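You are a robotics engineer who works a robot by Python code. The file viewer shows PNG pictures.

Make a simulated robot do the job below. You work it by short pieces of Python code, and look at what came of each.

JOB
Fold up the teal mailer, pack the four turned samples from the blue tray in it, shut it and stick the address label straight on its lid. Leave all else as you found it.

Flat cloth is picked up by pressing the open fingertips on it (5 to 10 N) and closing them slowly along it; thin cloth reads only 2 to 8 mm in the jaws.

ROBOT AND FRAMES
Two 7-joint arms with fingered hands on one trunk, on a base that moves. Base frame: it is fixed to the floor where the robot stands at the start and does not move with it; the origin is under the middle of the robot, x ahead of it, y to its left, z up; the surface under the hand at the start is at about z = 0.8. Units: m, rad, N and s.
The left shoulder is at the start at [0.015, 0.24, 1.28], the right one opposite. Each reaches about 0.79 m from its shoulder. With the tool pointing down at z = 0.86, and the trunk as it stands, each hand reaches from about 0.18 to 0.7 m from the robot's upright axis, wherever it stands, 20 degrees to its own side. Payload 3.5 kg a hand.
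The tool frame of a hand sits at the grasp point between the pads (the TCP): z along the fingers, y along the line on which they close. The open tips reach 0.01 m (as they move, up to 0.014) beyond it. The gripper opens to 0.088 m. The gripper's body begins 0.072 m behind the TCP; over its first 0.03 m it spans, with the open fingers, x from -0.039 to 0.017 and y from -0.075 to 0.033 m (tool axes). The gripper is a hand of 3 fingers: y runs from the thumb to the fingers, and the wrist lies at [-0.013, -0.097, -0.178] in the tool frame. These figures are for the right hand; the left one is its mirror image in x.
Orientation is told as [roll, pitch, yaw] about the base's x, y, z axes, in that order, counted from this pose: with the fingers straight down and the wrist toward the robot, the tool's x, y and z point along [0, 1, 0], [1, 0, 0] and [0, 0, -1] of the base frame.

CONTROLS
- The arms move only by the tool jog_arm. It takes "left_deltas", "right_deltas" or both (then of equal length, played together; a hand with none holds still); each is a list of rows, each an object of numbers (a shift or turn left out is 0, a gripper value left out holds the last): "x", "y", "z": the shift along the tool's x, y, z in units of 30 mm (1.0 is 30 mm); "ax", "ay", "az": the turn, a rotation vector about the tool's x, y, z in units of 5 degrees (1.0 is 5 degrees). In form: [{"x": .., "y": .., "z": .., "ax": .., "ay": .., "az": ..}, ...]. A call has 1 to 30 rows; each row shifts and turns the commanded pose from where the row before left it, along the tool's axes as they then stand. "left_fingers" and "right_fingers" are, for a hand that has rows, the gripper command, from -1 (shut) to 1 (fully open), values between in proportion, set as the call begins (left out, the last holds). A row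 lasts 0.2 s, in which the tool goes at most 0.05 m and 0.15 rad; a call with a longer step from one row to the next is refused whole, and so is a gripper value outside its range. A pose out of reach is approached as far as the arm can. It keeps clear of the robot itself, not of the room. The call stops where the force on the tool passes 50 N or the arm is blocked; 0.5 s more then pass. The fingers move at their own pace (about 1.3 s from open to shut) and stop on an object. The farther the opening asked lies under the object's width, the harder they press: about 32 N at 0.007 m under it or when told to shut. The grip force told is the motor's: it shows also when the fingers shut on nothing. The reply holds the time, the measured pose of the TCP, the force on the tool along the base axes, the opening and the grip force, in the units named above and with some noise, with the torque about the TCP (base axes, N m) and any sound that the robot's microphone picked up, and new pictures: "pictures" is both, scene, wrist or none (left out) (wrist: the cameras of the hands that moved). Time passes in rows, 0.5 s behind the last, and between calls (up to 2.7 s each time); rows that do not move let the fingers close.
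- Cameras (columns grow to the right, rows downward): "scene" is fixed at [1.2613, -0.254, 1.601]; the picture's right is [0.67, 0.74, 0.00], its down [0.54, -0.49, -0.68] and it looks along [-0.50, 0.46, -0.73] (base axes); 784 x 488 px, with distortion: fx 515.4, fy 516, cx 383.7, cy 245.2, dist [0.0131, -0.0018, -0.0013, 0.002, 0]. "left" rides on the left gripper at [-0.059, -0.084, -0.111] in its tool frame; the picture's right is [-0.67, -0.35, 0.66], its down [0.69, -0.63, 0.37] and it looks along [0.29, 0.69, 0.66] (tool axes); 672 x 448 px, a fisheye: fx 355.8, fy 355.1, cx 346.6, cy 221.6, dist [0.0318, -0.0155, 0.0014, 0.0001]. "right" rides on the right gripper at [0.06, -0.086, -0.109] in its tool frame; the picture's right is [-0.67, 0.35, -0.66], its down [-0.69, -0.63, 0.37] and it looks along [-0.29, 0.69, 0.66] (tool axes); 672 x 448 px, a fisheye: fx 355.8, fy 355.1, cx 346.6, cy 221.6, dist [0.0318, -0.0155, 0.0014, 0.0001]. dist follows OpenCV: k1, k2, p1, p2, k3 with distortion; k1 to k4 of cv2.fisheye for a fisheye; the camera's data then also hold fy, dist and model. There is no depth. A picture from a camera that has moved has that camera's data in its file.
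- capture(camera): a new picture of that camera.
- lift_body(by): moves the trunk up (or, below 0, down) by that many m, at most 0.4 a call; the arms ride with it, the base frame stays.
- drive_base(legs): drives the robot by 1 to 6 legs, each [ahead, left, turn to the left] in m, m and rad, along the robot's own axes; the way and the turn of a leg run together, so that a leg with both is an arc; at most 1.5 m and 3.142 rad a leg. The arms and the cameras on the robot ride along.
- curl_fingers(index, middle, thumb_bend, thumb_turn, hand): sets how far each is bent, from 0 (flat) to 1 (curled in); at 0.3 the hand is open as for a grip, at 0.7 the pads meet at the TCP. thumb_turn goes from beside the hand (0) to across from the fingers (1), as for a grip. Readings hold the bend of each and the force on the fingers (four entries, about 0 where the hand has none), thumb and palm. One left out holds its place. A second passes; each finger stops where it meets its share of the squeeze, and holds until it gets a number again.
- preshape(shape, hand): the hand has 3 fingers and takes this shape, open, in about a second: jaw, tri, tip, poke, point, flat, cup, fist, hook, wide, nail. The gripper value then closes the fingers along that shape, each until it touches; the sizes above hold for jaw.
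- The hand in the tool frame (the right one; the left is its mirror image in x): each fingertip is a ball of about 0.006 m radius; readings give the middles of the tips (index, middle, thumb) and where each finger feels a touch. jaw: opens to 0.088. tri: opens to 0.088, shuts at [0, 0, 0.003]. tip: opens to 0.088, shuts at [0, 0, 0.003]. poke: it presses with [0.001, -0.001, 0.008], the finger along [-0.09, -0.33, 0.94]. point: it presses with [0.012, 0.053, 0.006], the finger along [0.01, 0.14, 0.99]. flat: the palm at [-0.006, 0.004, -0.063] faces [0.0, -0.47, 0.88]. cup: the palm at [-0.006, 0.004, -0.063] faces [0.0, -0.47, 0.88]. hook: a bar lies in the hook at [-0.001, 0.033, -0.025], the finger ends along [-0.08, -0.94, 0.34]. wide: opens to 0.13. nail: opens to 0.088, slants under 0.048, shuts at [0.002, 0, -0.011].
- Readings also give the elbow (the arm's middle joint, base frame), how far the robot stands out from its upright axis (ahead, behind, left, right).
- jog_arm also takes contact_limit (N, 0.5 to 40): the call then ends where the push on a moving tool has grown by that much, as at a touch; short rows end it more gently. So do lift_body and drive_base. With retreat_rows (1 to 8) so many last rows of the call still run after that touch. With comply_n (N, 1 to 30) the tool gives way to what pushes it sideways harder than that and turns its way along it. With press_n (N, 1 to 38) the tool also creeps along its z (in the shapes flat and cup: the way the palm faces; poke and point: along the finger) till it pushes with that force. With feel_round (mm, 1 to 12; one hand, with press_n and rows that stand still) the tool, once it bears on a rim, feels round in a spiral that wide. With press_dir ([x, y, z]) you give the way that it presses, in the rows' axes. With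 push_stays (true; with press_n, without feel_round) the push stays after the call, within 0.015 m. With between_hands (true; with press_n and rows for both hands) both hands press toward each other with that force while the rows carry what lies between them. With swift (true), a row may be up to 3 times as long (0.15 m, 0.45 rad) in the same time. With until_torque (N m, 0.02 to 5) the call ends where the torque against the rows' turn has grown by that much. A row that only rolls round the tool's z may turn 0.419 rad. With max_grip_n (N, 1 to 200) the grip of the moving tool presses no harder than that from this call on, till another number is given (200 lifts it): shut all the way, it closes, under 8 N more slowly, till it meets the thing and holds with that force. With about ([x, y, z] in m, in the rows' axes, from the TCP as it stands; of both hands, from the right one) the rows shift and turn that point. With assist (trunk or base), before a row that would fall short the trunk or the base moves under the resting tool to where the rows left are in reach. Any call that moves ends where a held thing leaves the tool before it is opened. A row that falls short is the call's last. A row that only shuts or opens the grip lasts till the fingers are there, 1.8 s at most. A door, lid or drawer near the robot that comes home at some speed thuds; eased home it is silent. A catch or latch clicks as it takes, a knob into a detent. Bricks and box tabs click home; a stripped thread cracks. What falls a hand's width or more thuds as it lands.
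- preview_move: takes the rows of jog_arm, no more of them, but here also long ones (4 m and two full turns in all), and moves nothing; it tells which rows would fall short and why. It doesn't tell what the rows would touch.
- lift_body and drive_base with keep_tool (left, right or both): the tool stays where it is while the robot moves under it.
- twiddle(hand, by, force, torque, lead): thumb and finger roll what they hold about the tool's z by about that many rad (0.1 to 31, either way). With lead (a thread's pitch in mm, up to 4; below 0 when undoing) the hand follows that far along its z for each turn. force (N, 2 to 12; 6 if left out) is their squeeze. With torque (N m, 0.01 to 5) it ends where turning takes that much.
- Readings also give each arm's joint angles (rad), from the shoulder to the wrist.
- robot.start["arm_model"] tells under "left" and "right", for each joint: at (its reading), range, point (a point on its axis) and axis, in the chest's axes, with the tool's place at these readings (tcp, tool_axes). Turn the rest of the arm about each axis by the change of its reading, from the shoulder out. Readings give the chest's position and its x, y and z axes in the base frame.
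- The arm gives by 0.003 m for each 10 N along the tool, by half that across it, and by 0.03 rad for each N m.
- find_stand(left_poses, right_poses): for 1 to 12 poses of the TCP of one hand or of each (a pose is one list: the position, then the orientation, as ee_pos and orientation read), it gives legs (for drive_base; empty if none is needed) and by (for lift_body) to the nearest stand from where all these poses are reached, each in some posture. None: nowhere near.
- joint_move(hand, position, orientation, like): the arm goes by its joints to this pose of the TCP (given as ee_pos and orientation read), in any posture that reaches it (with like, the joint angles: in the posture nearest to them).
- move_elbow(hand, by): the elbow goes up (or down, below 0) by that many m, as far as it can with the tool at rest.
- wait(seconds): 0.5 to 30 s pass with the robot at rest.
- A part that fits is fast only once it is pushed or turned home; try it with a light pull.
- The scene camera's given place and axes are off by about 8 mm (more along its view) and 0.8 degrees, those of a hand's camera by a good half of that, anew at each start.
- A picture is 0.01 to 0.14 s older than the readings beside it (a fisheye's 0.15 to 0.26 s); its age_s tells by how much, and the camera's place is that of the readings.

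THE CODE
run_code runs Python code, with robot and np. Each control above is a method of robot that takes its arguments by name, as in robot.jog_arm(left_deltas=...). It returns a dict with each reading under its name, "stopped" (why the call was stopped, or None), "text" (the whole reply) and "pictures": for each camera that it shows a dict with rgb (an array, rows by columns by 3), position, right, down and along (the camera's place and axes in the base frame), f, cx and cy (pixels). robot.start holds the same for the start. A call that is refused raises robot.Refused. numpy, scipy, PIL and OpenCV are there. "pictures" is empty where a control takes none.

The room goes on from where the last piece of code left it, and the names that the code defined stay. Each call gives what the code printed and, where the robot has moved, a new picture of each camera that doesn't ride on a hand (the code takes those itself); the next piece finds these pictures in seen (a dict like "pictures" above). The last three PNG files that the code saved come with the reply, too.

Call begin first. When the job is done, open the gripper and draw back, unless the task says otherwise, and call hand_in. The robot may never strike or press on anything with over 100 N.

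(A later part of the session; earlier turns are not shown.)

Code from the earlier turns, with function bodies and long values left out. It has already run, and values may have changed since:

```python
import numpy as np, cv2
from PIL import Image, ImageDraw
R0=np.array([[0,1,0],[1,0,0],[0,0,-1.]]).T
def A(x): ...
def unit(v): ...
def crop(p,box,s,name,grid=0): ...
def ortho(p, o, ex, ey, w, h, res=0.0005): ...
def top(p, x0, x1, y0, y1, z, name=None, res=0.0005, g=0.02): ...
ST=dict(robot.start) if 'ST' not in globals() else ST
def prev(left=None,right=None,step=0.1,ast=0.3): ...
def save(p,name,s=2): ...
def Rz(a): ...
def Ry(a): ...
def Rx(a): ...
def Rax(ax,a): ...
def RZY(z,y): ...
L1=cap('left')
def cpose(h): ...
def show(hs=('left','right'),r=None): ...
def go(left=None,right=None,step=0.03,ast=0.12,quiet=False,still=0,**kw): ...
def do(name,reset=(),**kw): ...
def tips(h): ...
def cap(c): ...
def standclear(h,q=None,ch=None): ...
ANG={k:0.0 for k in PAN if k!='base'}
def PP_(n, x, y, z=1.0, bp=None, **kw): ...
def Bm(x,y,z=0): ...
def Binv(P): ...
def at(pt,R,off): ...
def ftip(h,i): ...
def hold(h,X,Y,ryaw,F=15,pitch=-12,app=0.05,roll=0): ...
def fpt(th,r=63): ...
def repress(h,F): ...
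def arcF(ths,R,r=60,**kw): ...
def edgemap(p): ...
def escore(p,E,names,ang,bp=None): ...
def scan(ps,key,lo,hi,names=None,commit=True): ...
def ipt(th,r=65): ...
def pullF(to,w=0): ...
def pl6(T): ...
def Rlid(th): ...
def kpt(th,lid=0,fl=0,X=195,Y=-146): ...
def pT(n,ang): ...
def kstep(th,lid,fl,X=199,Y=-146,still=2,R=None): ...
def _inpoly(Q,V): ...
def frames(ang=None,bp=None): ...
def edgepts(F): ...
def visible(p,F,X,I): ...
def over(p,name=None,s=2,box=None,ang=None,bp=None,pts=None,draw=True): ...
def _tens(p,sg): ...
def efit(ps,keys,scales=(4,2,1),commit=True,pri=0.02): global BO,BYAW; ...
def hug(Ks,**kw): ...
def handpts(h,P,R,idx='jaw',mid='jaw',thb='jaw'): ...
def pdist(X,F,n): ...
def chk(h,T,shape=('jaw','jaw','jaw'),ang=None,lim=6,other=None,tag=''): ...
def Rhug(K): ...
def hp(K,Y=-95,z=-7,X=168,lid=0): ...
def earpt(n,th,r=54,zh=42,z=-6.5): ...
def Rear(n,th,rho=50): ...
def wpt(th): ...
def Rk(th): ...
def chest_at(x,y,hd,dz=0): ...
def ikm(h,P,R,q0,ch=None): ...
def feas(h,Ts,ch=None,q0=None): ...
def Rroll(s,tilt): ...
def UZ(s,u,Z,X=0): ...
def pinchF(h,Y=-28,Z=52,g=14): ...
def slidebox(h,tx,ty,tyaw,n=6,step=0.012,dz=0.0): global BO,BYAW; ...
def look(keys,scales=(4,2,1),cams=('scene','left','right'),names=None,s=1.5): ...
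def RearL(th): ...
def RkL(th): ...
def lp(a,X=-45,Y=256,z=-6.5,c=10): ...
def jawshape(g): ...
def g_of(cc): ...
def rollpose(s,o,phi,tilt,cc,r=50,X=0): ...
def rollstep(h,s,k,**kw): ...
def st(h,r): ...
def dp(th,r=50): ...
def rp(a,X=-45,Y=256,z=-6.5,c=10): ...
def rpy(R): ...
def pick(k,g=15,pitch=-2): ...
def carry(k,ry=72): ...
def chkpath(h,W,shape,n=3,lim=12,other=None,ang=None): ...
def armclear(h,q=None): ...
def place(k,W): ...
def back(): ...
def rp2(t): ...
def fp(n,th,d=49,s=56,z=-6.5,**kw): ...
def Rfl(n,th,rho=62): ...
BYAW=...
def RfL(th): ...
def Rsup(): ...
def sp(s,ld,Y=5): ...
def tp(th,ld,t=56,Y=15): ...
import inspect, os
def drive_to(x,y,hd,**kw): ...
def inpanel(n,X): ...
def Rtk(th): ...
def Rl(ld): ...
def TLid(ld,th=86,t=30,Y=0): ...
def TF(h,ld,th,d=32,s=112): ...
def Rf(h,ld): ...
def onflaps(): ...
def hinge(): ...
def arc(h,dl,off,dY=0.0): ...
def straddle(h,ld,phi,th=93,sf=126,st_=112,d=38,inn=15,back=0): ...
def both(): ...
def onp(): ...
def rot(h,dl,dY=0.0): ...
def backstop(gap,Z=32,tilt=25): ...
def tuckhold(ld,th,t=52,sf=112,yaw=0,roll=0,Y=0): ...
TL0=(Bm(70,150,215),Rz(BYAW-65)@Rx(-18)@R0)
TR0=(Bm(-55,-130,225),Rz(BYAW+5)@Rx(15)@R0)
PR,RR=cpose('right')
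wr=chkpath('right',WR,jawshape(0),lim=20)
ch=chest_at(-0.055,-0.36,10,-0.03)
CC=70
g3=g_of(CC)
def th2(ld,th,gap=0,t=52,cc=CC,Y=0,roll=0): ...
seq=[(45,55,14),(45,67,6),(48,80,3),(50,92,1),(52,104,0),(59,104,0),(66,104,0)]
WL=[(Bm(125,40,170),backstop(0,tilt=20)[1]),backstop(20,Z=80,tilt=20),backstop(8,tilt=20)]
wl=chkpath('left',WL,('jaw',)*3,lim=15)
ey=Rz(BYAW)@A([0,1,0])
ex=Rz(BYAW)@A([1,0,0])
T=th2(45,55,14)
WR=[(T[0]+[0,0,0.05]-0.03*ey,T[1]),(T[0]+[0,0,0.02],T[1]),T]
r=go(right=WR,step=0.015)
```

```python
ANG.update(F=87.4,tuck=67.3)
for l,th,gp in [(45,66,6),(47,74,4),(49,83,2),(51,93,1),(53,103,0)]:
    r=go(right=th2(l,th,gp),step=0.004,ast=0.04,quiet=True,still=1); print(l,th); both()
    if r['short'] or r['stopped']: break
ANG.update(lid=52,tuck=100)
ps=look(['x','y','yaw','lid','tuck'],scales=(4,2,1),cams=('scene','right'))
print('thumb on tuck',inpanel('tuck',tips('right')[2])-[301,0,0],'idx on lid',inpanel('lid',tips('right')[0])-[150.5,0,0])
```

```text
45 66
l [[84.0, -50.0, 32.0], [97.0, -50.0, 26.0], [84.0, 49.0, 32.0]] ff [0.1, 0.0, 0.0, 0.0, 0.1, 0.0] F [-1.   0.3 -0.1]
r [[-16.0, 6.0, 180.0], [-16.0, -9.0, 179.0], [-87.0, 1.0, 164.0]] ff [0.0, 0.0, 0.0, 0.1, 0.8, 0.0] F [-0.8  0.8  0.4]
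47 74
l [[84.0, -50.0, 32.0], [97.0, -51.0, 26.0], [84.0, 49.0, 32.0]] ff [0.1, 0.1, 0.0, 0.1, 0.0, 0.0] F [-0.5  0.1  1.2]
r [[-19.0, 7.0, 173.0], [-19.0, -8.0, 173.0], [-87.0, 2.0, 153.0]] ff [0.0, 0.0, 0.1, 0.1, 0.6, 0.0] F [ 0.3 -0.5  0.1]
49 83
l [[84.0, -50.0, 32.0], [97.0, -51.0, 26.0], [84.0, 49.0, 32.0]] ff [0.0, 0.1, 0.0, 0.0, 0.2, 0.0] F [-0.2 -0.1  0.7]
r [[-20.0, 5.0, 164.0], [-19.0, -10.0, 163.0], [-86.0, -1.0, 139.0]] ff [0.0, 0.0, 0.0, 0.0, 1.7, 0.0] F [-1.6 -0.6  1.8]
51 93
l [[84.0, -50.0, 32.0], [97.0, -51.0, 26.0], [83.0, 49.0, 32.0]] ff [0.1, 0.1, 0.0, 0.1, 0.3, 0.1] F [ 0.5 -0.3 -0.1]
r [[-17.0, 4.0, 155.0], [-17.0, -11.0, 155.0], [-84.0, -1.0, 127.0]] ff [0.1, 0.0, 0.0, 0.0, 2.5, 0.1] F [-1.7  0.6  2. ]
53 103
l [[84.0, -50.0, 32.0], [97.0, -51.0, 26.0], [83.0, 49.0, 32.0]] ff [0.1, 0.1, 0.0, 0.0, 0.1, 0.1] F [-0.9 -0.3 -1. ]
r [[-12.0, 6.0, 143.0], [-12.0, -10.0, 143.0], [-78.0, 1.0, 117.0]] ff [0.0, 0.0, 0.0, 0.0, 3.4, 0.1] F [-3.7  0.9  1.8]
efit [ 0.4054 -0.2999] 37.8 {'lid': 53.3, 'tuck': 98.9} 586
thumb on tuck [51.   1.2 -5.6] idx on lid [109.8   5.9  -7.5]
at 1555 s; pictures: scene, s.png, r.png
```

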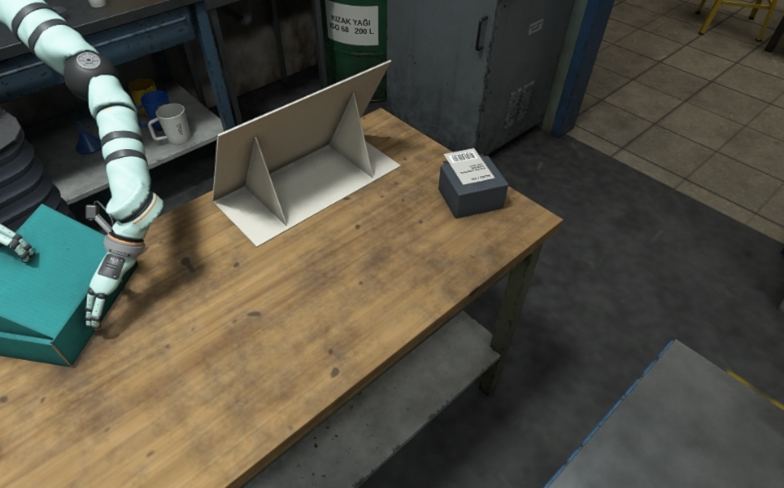

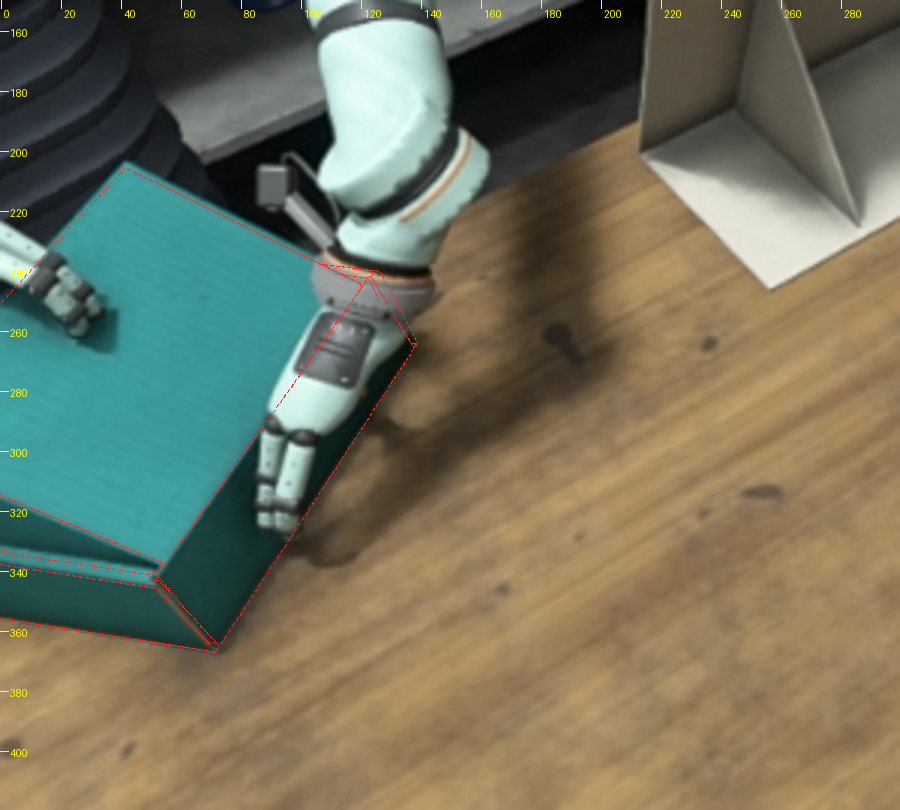

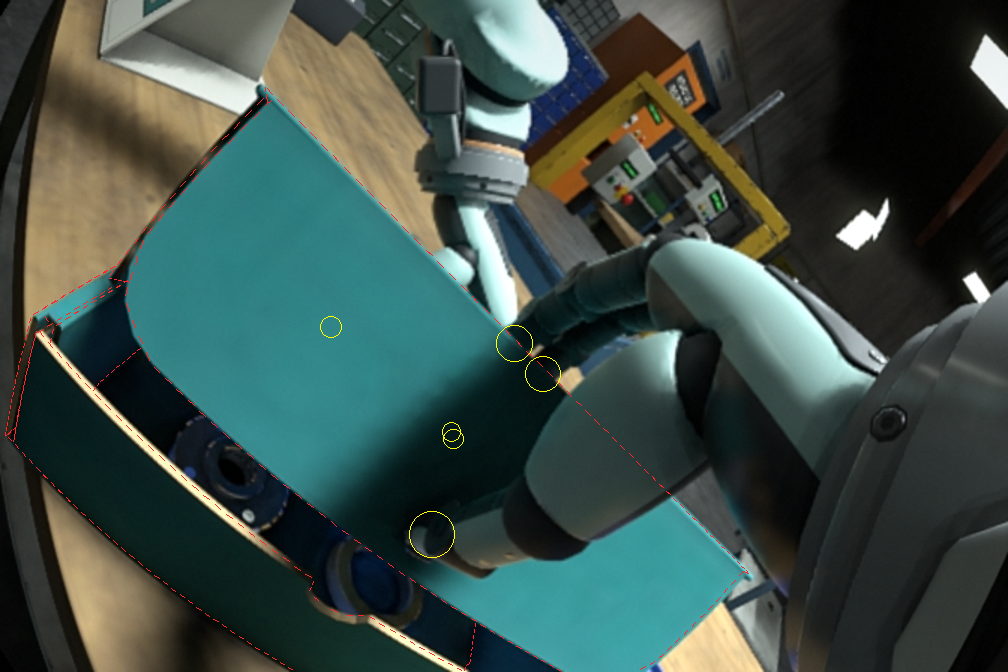

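```python
BO=A([0.4064,-0.2988,0.8]); BYAW=37.5
for l,th,gp in [(56,105,0),(60,105,0)]:
    r=go(right=th2(l,th,gp,t=51),step=0.003,ast=0.03,quiet=True,still=1); print(l,th); both()
    if r['short'] or r['stopped']: break
ANG.update(lid=59,tuck=102)
ps=look(['lid','tuck'],scales=(2,1),cams=('scene','right'))
print('thumb on tuck',inpanel('tuck',tips('right')[2])-[301,0,0],'idx on lid',inpanel('lid',tips('right')[0])-[150.5,0,0])
print('tuck edge',(Binv(PP_('tuck',369,0,-0.2))*1000).round(1),'wall top inner',(Binv(PP_('F',-151,30,2.2))*1000).round(1))
save(ps['right'],'r.png',2)
```

```text
56 105
l [[84.0, -50.0, 32.0], [97.0, -51.0, 26.0], [83.0, 49.0, 32.0]] ff [0.0, 0.0, 0.1, 0.1, 0.1, 0.0] F [-0.2 -1.  -0.1]
r [[-12.0, 4.0, 138.0], [-12.0, -11.0, 137.0], [-75.0, -1.0, 108.0]] ff [0.0, 0.0, 0.0, 0.1, 2.4, 0.0] F [-1.9 -0.   1.2]
60 105
l [[84.0, -50.0, 32.0], [97.0, -51.0, 26.0], [83.0, 49.0, 32.0]] ff [0.0, 0.0, 0.0, 0.0, 0.2, 0.1] F [-0.2  0.4 -0.2]
r [[-16.0, 7.0, 132.0], [-16.0, -8.0, 132.0], [-78.0, 1.0, 98.0]] ff [0.0, 0.0, 0.1, 0.0, 2.7, 0.1] F [-2.4 -0.2  1.6]
efit [ 0.4064 -0.2988] 37.5 {'lid': 59.6, 'tuck': 101.2} 524
thumb on tuck [51.9  1.  -4.6] idx on lid [108.1   6.6  -6.8]
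tuck edge [-78.7   0.   80.9] wall top inner [-79.6  30.   74.5]
at 1559 s; pictures: scene, s.png, r.png
```

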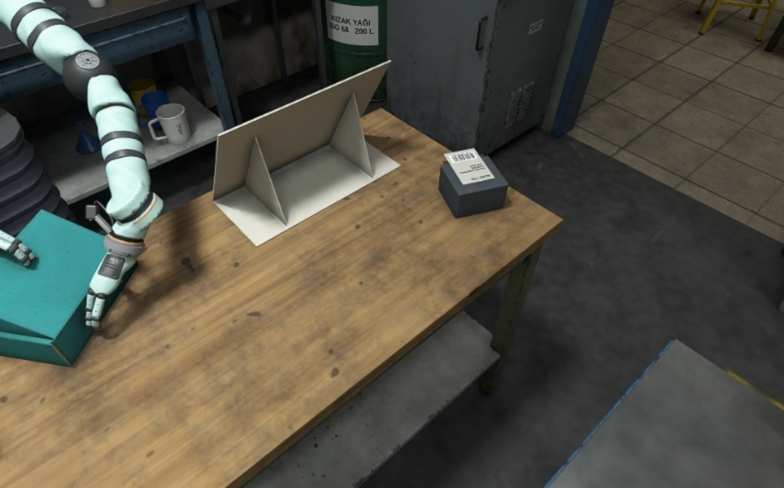

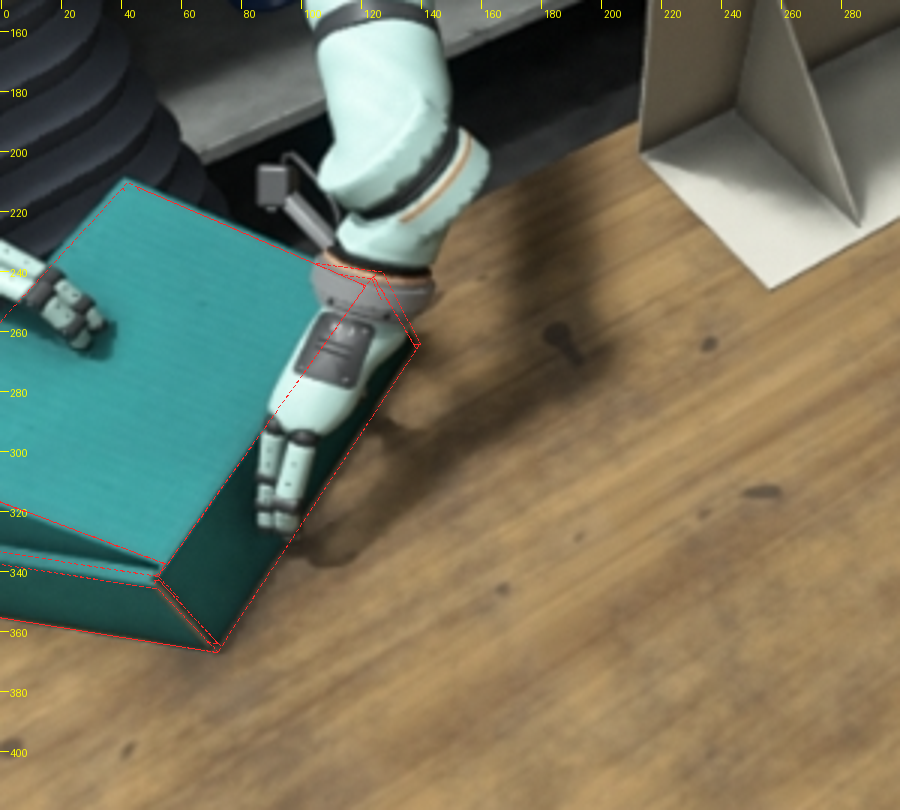

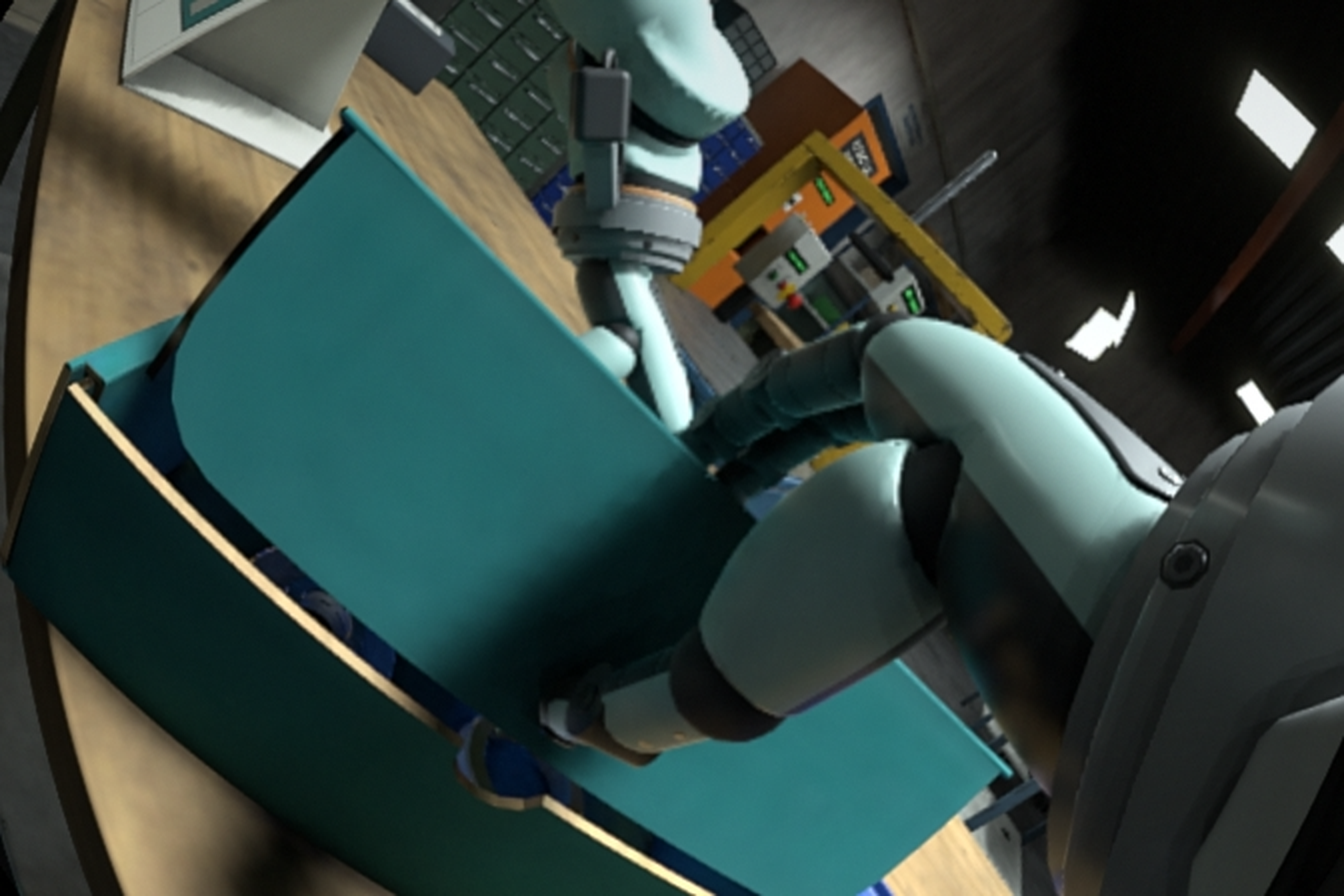

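```python
for l,th,gp in [(60.5,107,0),(64,107,0),(68,106,0)]:
    r=go(right=th2(l,th,gp,t=51),step=0.003,ast=0.03,quiet=True,still=1); print(l,th); both()
    if r['short'] or r['stopped'] or max(ST['right_finger forces'])>7: break
ANG.update(lid=l-0.5,tuck=102)
ps=look(['lid','tuck'],scales=(2,1),cams=('scene','right'))
print('thumb on tuck',inpanel('tuck',tips('right')[2])-[301,0,0],'idx on lid',inpanel('lid',tips('right')[0])-[150.5,0,0])
print('tuck edge',(Binv(PP_('tuck',369,0,-0.2))*1000).round(1))
save(ps['right'],'r.png',2)
```

```text
60.5 107
l [[84.0, -50.0, 32.0], [97.0, -51.0, 26.0], [83.0, 49.0, 32.0]] ff [0.1, 0.0, 0.1, 0.0, 0.2, 0.0] F [0.4 0.3 0.9]
r [[-15.0, 6.0, 129.0], [-15.0, -10.0, 129.0], [-77.0, -0.0, 95.0]] ff [0.0, 0.0, 0.0, 0.0, 2.5, 0.1] F [-1.  -0.1  2.6]
64 107
l [[84.0, -50.0, 32.0], [97.0, -51.0, 27.0], [83.0, 49.0, 32.0]] ff [0.0, 0.1, 0.1, 0.0, 0.2, 0.0] F [-0.5 -0.4  0.6]
r [[-18.0, 6.0, 124.0], [-18.0, -10.0, 123.0], [-77.0, -0.0, 87.0]] ff [0.1, 0.0, 0.0, 0.1, 2.4, 0.1] F [-1.9 -0.3  1.3]
68 106
l [[84.0, -50.0, 32.0], [97.0, -51.0, 26.0], [83.0, 49.0, 32.0]] ff [0.0, 0.1, 0.0, 0.0, 0.2, 0.1] F [-0.4  0.7  0.3]
r [[-23.0, 7.0, 119.0], [-22.0, -9.0, 118.0], [-80.0, 2.0, 77.0]] ff [0.3, 0.1, 0.0, 0.0, 1.9, 0.0] F [-1.1 -1.1  0.9]
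efit [ 0.4064 -0.2988] 37.5 {'lid': 67.4, 'tuck': 99.6} 534
thumb on tuck [51.2  2.  -3.7] idx on lid [107.    6.7  -6.6]
tuck edge [-80.1  -0.   60.5]
at 1562 s; pictures: scene, s.png, r.png
```

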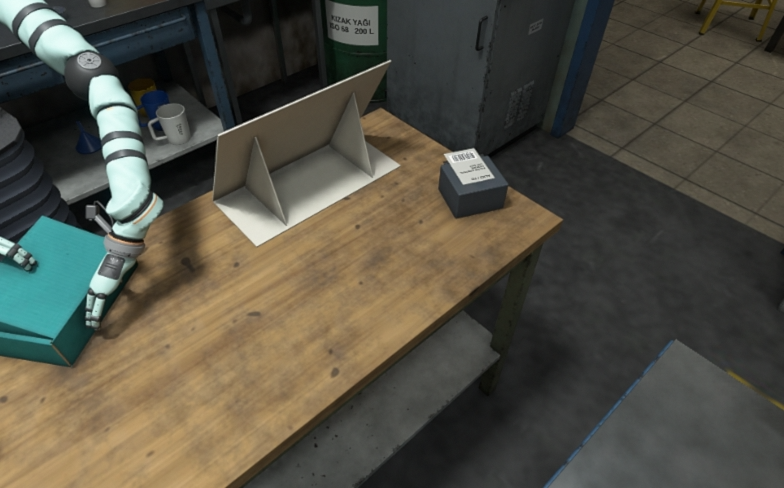

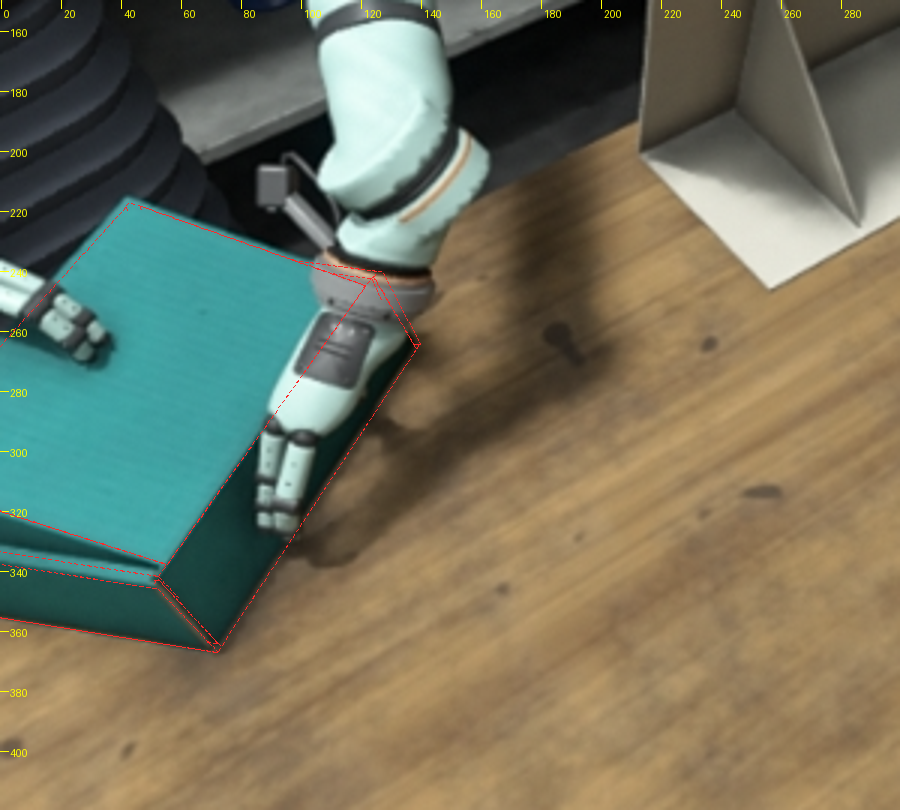

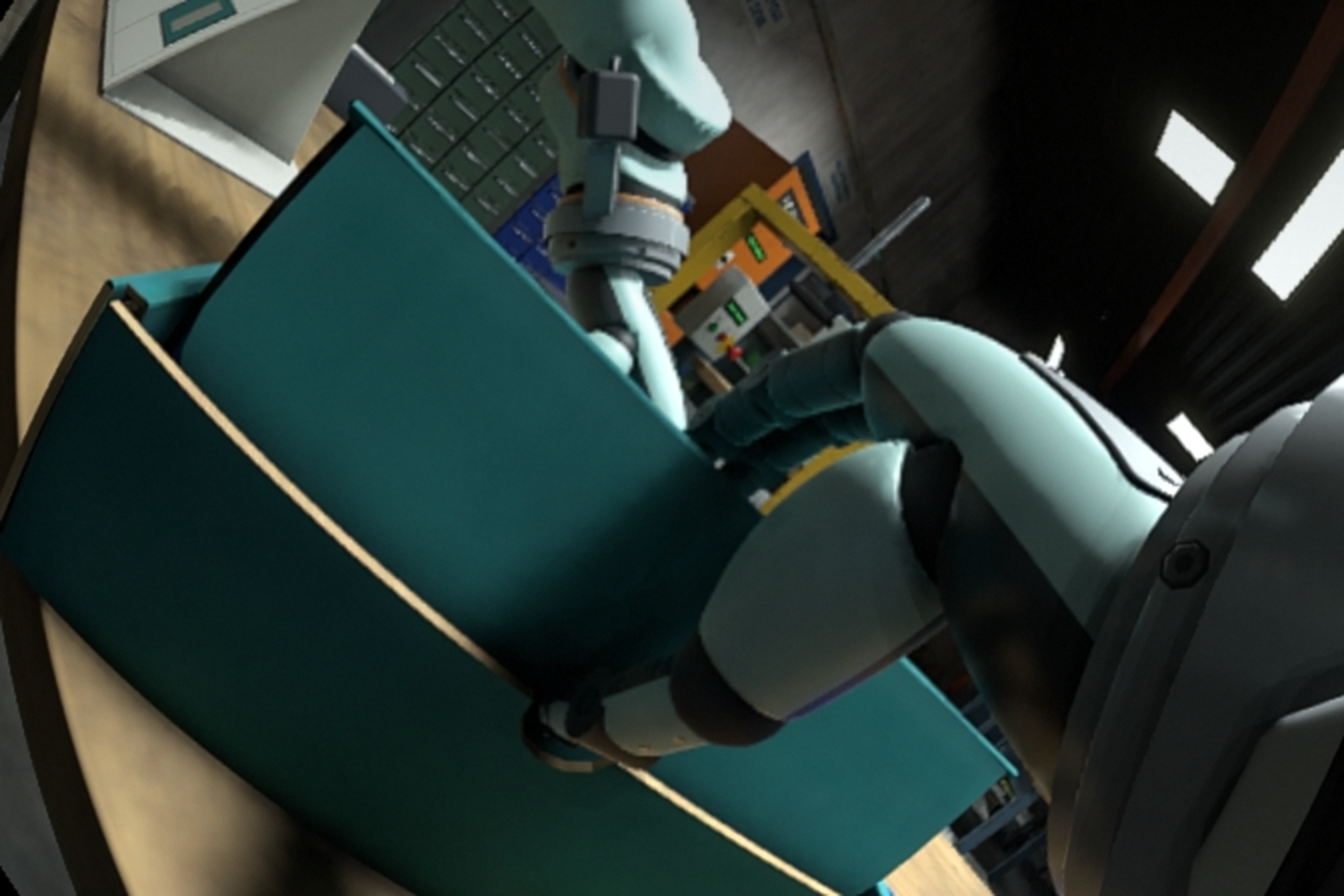

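```python
RR=cpose('right')[1]; offf=(ftip('right',0)+ftip('right',1))/2
def lidpush(ld,s=133,Y=0): return at(PP_('lid',150.5+s,Y,-6.3,lid=ld),RR,offf)
r=go(right=lidpush(68),step=0.005,quiet=True); both()
for l in (73,78,83,86):
    chk('right',lidpush(l),jawshape(g3),ang=dict(lid=l,tuck=92),lim=5)
    r=go(right=lidpush(l),step=0.004,quiet=True,still=1); print(l); both()
    if r['short'] or r['stopped'] or max(ST['right_finger forces'])>5: break
ANG.update(lid=l-0.5,tuck=92)
ps=look(['lid'],scales=(2,1),cams=('scene','right'))
save(ps['right'],'r.png',2)
```

```text
l [[85.0, -51.0, 32.0], [97.0, -51.0, 26.0], [84.0, 48.0, 32.0]] ff [0.0, 0.0, 0.0, 0.0, 0.0, 0.0] F [ 0.5 -0.  -0.4]
r [[-46.0, 7.0, 126.0], [-46.0, -7.0, 126.0], [-104.0, 3.0, 84.0]] ff [0.4, 0.4, 0.0, 0.0, 0.1, 0.1] F [-0.2  0.6  0.9]
 {'index2-lid': 0, 'middle2-lid': 0}
73
l [[85.0, -51.0, 32.0], [97.0, -51.0, 26.0], [84.0, 49.0, 32.0]] ff [0.0, 0.0, 0.0, 0.0, 0.0, 0.0] F [-0.1 -0.1 -0.1]
r [[-51.0, 7.0, 115.0], [-51.0, -7.0, 115.0], [-109.0, 2.0, 74.0]] ff [1.3, 1.1, 0.0, 0.1, 0.1, 0.0] F [ 1.  -0.2  3.1]
 {'index2-lid': 0, 'middle2-lid': 0}
78
l [[84.0, -51.0, 32.0], [97.0, -51.0, 26.0], [84.0, 48.0, 32.0]] ff [0.0, 0.1, 0.0, 0.0, 0.1, 0.0] F [-0.3 -0.4  0.5]
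r [[-54.0, 8.0, 104.0], [-55.0, -6.0, 105.0], [-111.0, 3.0, 63.0]] ff [1.5, 0.8, 0.0, 0.1, 0.0, 0.0] F [0.8 0.7 1.7]
 {'index2-lid': 0, 'middle2-lid': 0}
83
l [[85.0, -51.0, 32.0], [97.0, -51.0, 26.0], [84.0, 48.0, 32.0]] ff [0.0, 0.1, 0.0, 0.0, 0.1, 0.0] F [0.7 0.5 0.3]
r [[-55.0, 7.0, 94.0], [-54.0, -7.0, 93.0], [-113.0, 3.0, 52.0]] ff [0.6, 0.7, 0.0, 0.0, 0.0, 0.0] F [0.4 0.1 1.8]
 {'index2-lid': 0, 'middle2-lid': 0}
86
l [[85.0, -51.0, 32.0], [97.0, -51.0, 26.0], [84.0, 48.0, 32.0]] ff [0.1, 0.1, 0.0, 0.0, 0.2, 0.0] F [ 0.4 -0.4  0.6]
r [[-57.0, 8.0, 87.0], [-57.0, -6.0, 87.0], [-115.0, 4.0, 45.0]] ff [1.1, 0.7, 0.0, 0.0, 0.0, 0.0] F [ 0.1 -1.1  1. ]
efit [ 0.4064 -0.2988] 37.5 {'lid': 85.0} 712
at 1568 s; pictures: scene, s.png, r.png
```

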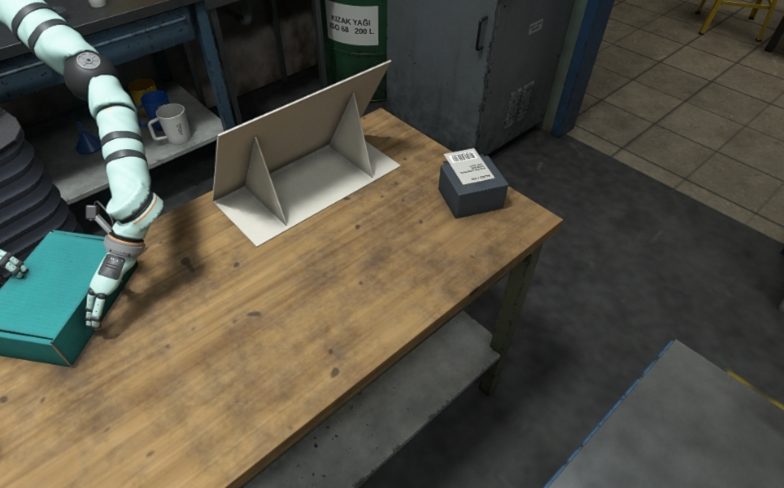

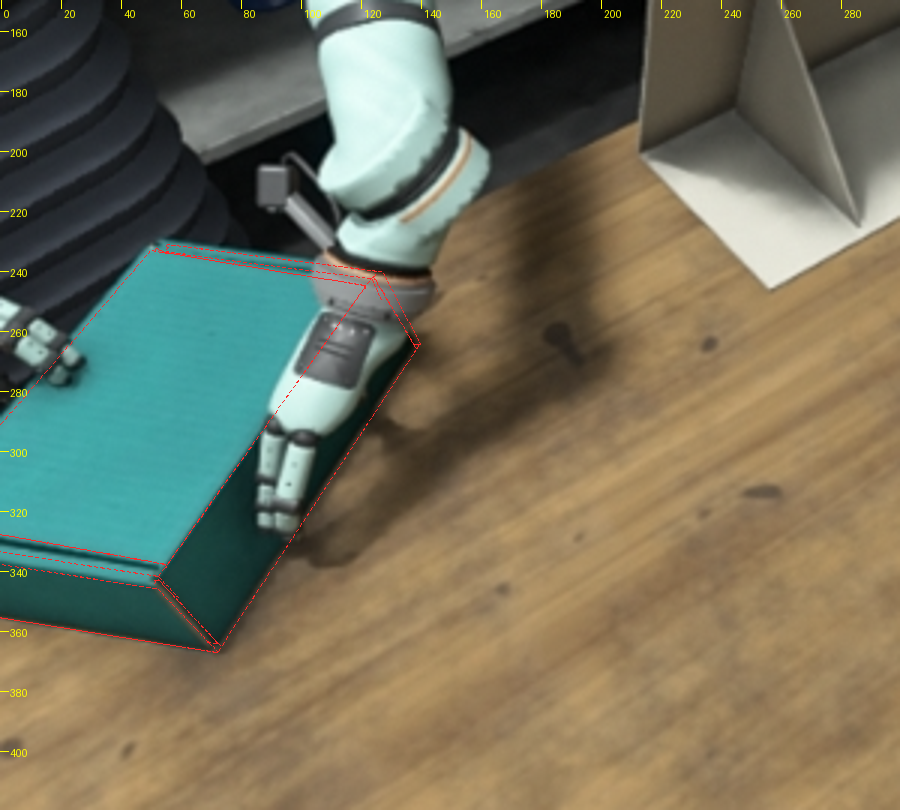

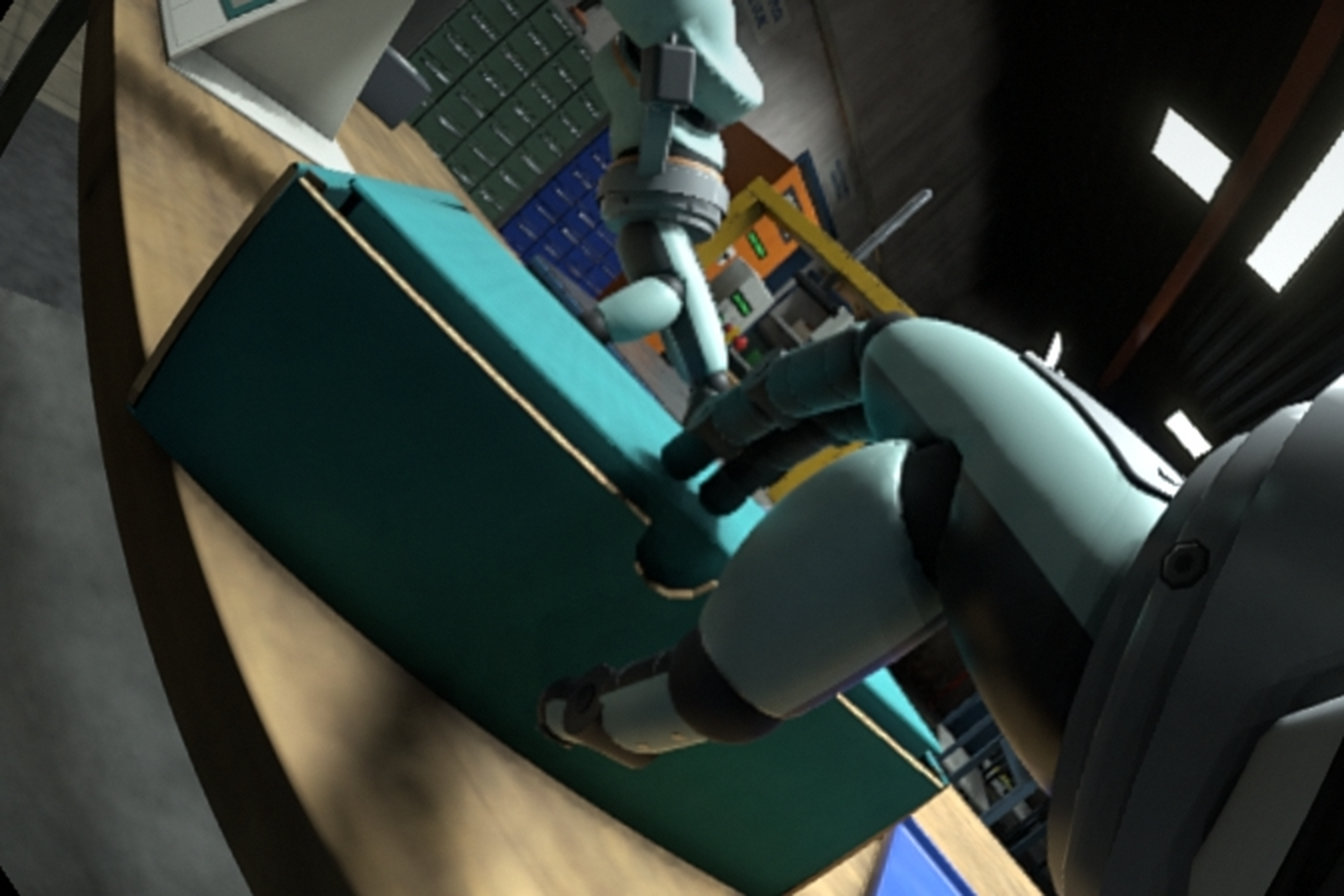

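```python
for k in range(9):
    PR,RR=cpose('right'); r=go(right=(PR+[0,0,-0.002],RR),step=0.002,quiet=True,still=1)
    print((Binv(tips('right'))*1000)[:2].round(1).tolist(),ST['right_finger forces'],ST['right_contact_force'])
    if sum(ST['right_finger forces'][:2])>8 or r['stopped']: break
r=do('wait',seconds=1.0)
PR,RR=cpose('right'); r=go(right=(PR+[0,0,0.035],RR),step=0.004,quiet=True); both()
ANG.update(lid=88,tuck=90)
ps=look(['lid'],scales=(2,1),cams=('scene','right'))
save(ps['right'],'r.png',2)
```

```text
[[-58.1, 6.6, 84.8], [-58.1, -6.1, 84.3]] [0.2, 0.9, 0.0, 0.0, 0.1, 0.0] [0.4, 0.6, 0.4]
[[-57.5, 7.2, 81.2], [-57.8, -7.5, 81.0]] [0.4, 0.5, 0.0, 0.1, 0.0, 0.0] [-0.7, -0.8, 0.5]
[[-57.6, 6.9, 81.5], [-58.3, -7.2, 81.5]] [0.4, 1.4, 0.1, 0.2, 0.1, 0.0] [0.3, -1.1, 2.3]
[[-58.7, 6.9, 80.3], [-58.3, -7.5, 79.7]] [0.3, 1.5, 0.1, 0.0, 0.0, 0.0] [-0.2, -0.6, 0.8]
[[-58.9, 8.5, 78.9], [-57.3, -4.9, 79.1]] [0.4, 1.7, 0.1, 0.0, 0.0, 0.1] [0.5, 0.0, 2.0]
[[-58.7, 7.6, 76.3], [-57.1, -5.8, 76.5]] [1.5, 3.4, 0.0, 0.0, 0.0, 0.1] [0.1, 0.3, 4.4]
[[-57.5, 6.9, 75.6], [-57.7, -6.1, 76.6]] [2.2, 7.4, 0.0, 0.0, 0.1, 0.1] [-2.1, -1.5, 9.5]
l [[85.0, -50.0, 32.0], [97.0, -51.0, 26.0], [84.0, 49.0, 31.0]] ff [0.1, 0.1, 0.0, 0.0, 0.2, 0.0] F [ 0.7 -0.   0.5]
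r [[-55.0, 8.0, 106.0], [-56.0, -6.0, 105.0], [-114.0, 4.0, 65.0]] ff [0.0, 0.0, 0.0, 0.0, 0.1, 0.0] F [-0.5 -0.1 -0.9]
efit [ 0.4064 -0.2988] 37.5 {'lid': 88.5} 913
at 1576 s; pictures: scene, s.png, r.png
```

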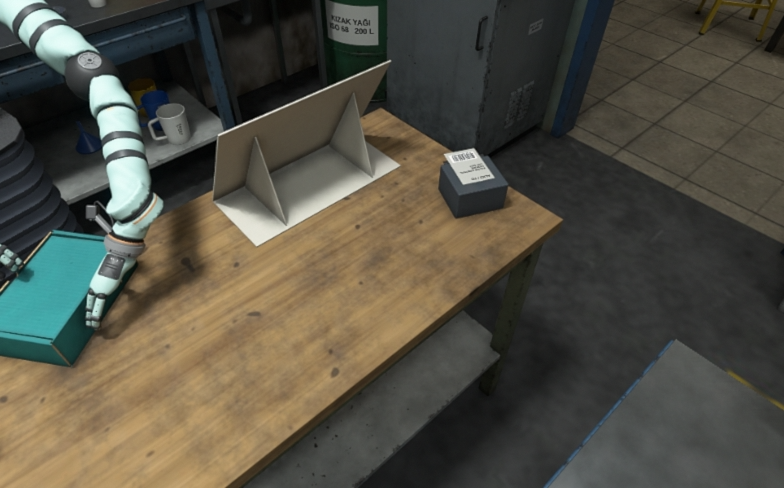

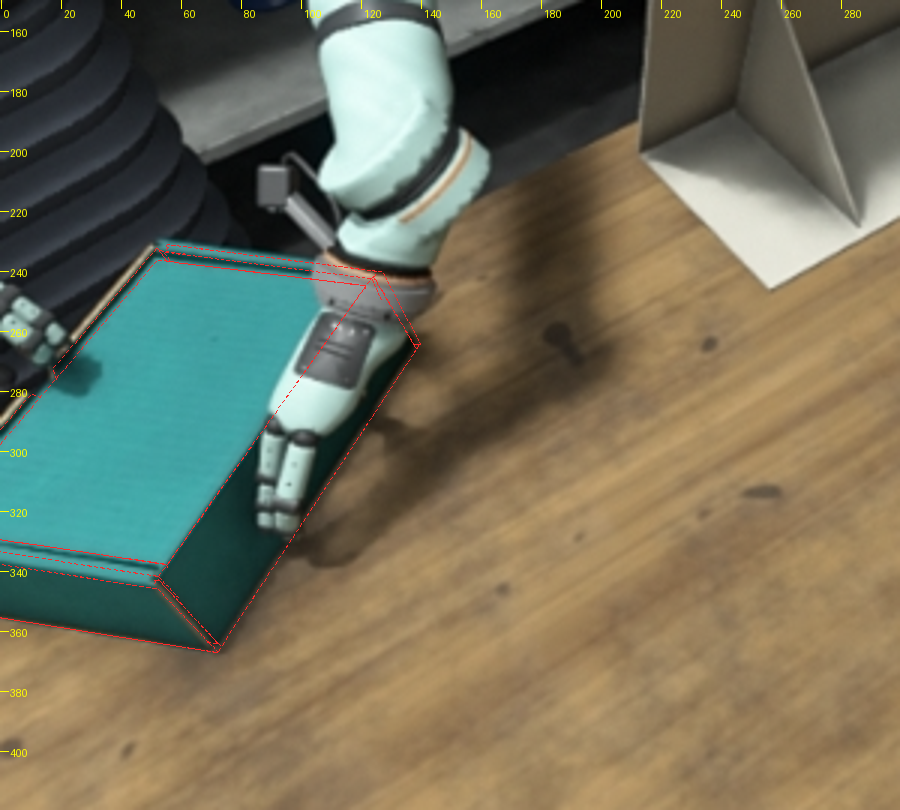

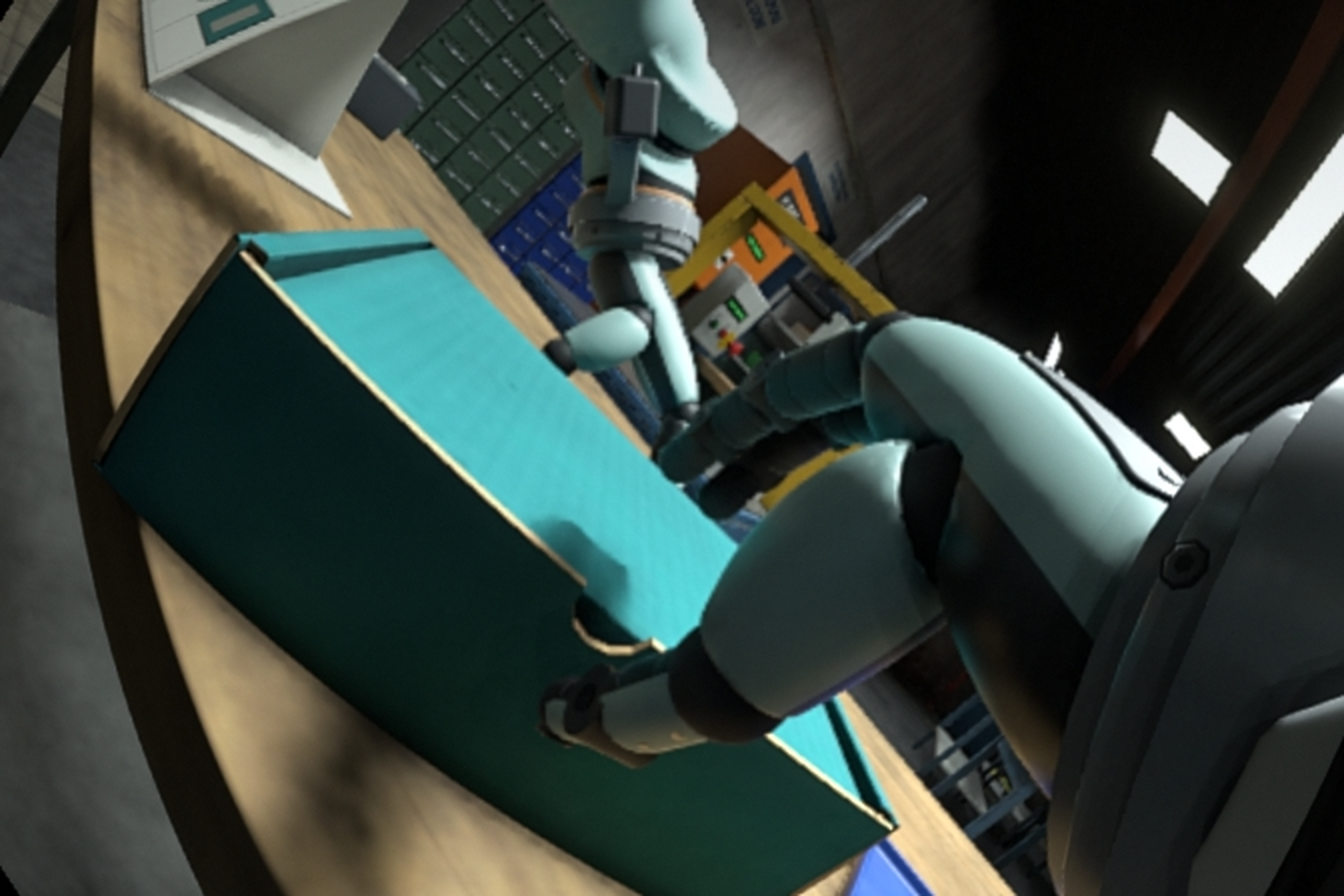

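```python
PL,RL=cpose('left'); PR,RR=cpose('right')
r=go(left=[(PL+0.012*ex,RL),(PL+0.025*ex+[0,0,0.13],RL)],right=[(PR+[0,0,0.02],RR),(PR+[0,0,0.06]-0.02*ex,RR)],step=0.015); print(standclear('left'))
ANG.update(lid=89.5,tuck=90,dL=87,dR=87)
def campose(h,C,target,roll=0):
    sx=1 if h=='right' else -1; off=A([0.06*sx,-0.085,-0.11]); al=unit([-0.29*sx,0.69,0.66]); dn=unit([-0.69*sx,-0.63,0.37]); dn=unit(dn-al*(dn@al)); rt=np.cross(dn,al)
    a=unit(A(target)-A(C)); r_=unit(np.cross(a,[0,0,1.])); d_=np.cross(a,r_); Q=Rax(a,roll)
    R=Q@A([r_,d_,a]).T@A([rt,dn,al]); return (A(C)-R@off,R)
print([f for f in sorted(os.listdir('/workdir/runs/start0')) if f.endswith('png')][:80])
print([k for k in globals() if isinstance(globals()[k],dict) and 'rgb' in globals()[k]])
```

```text
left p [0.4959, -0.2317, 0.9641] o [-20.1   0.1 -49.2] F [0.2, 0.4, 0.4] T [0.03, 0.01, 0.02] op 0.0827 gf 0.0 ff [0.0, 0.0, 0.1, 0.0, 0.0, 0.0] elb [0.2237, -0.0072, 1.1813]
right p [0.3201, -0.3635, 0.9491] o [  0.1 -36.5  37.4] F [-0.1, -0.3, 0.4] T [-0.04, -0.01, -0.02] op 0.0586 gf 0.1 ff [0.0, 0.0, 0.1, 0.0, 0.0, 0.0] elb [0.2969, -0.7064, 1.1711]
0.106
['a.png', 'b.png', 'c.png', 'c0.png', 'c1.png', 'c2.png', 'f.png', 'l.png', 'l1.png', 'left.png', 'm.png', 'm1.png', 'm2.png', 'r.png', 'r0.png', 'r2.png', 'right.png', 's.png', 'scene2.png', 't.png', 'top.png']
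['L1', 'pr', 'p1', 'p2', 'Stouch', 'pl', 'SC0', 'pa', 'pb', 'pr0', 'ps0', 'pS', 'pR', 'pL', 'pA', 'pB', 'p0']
at 1579 s; pictures: scene
```

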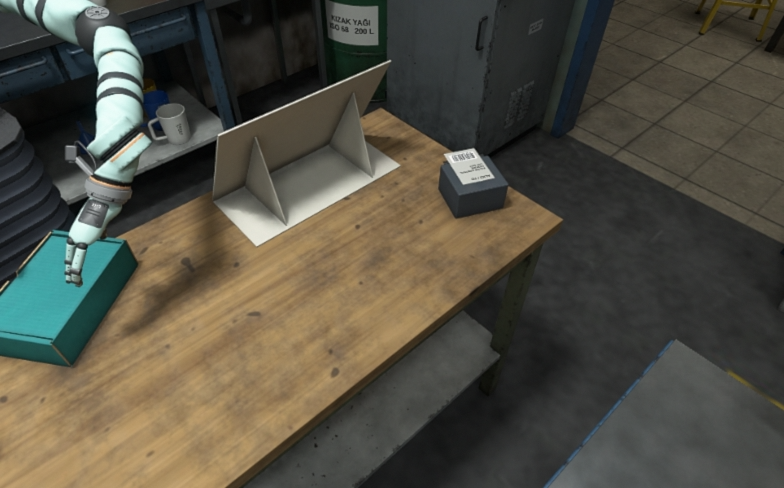

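```python
for k in ['L1','pr','p1','p2','pl','pa','pb','pr0','pR','pL','pA','pB','p0']:
    p=globals()[k]; print(k,p['position'].round(2),A(p['along']).round(2))
up_=unit([0.16,0,0.265])
im=ortho(L1,A([0.345,0.47,0.8])+0.32*up_,[0,-1,0],-up_,0.44,0.32,res=0.0003); Image.fromarray(im).save('a.png')
sc=cap('scene'); crop(sc,(420,130,530,230),9,'b.png',grid=10)
top(sc,0.60,0.84,0.36,0.60,0.87,'c.png',res=0.00025)
```

```text
L1 [0.23 0.08 1.16] [ 0.69  0.29 -0.66]
pr [ 0.21 -0.35  1.05] [ 0.57  0.03 -0.82]
p1 [ 0.36 -0.59  0.94] [ 0.63 -0.42 -0.65]
p2 [ 0.18 -0.32  1.16] [ 0.33 -0.1  -0.94]
pl [ 0.26 -0.19  0.9 ] [ 0.75 -0.44 -0.49]
pa [ 0.39 -0.39  1.1 ] [ 0.47 -0.21 -0.86]
pb [ 0.29 -0.39  1.06] [ 0.69 -0.07 -0.72]
pr0 [ 0.33 -0.48  0.99] [ 0.45  0.71 -0.54]
pR [ 0.36 -0.59  0.94] [ 0.63 -0.42 -0.65]
pL [ 0.28 -0.16  1.01] [ 0.67 -0.43 -0.6 ]
pA [ 0.36 -0.6   1.05] [ 0.63 -0.28 -0.72]
pB [ 0.43 -0.69  0.99] [ 0.6   0.6  -0.54]
p0 [ 0.34 -0.63  0.92] [ 0.55  0.51 -0.66]
at 1579 s; pictures: a.png, b.png, c.png
```

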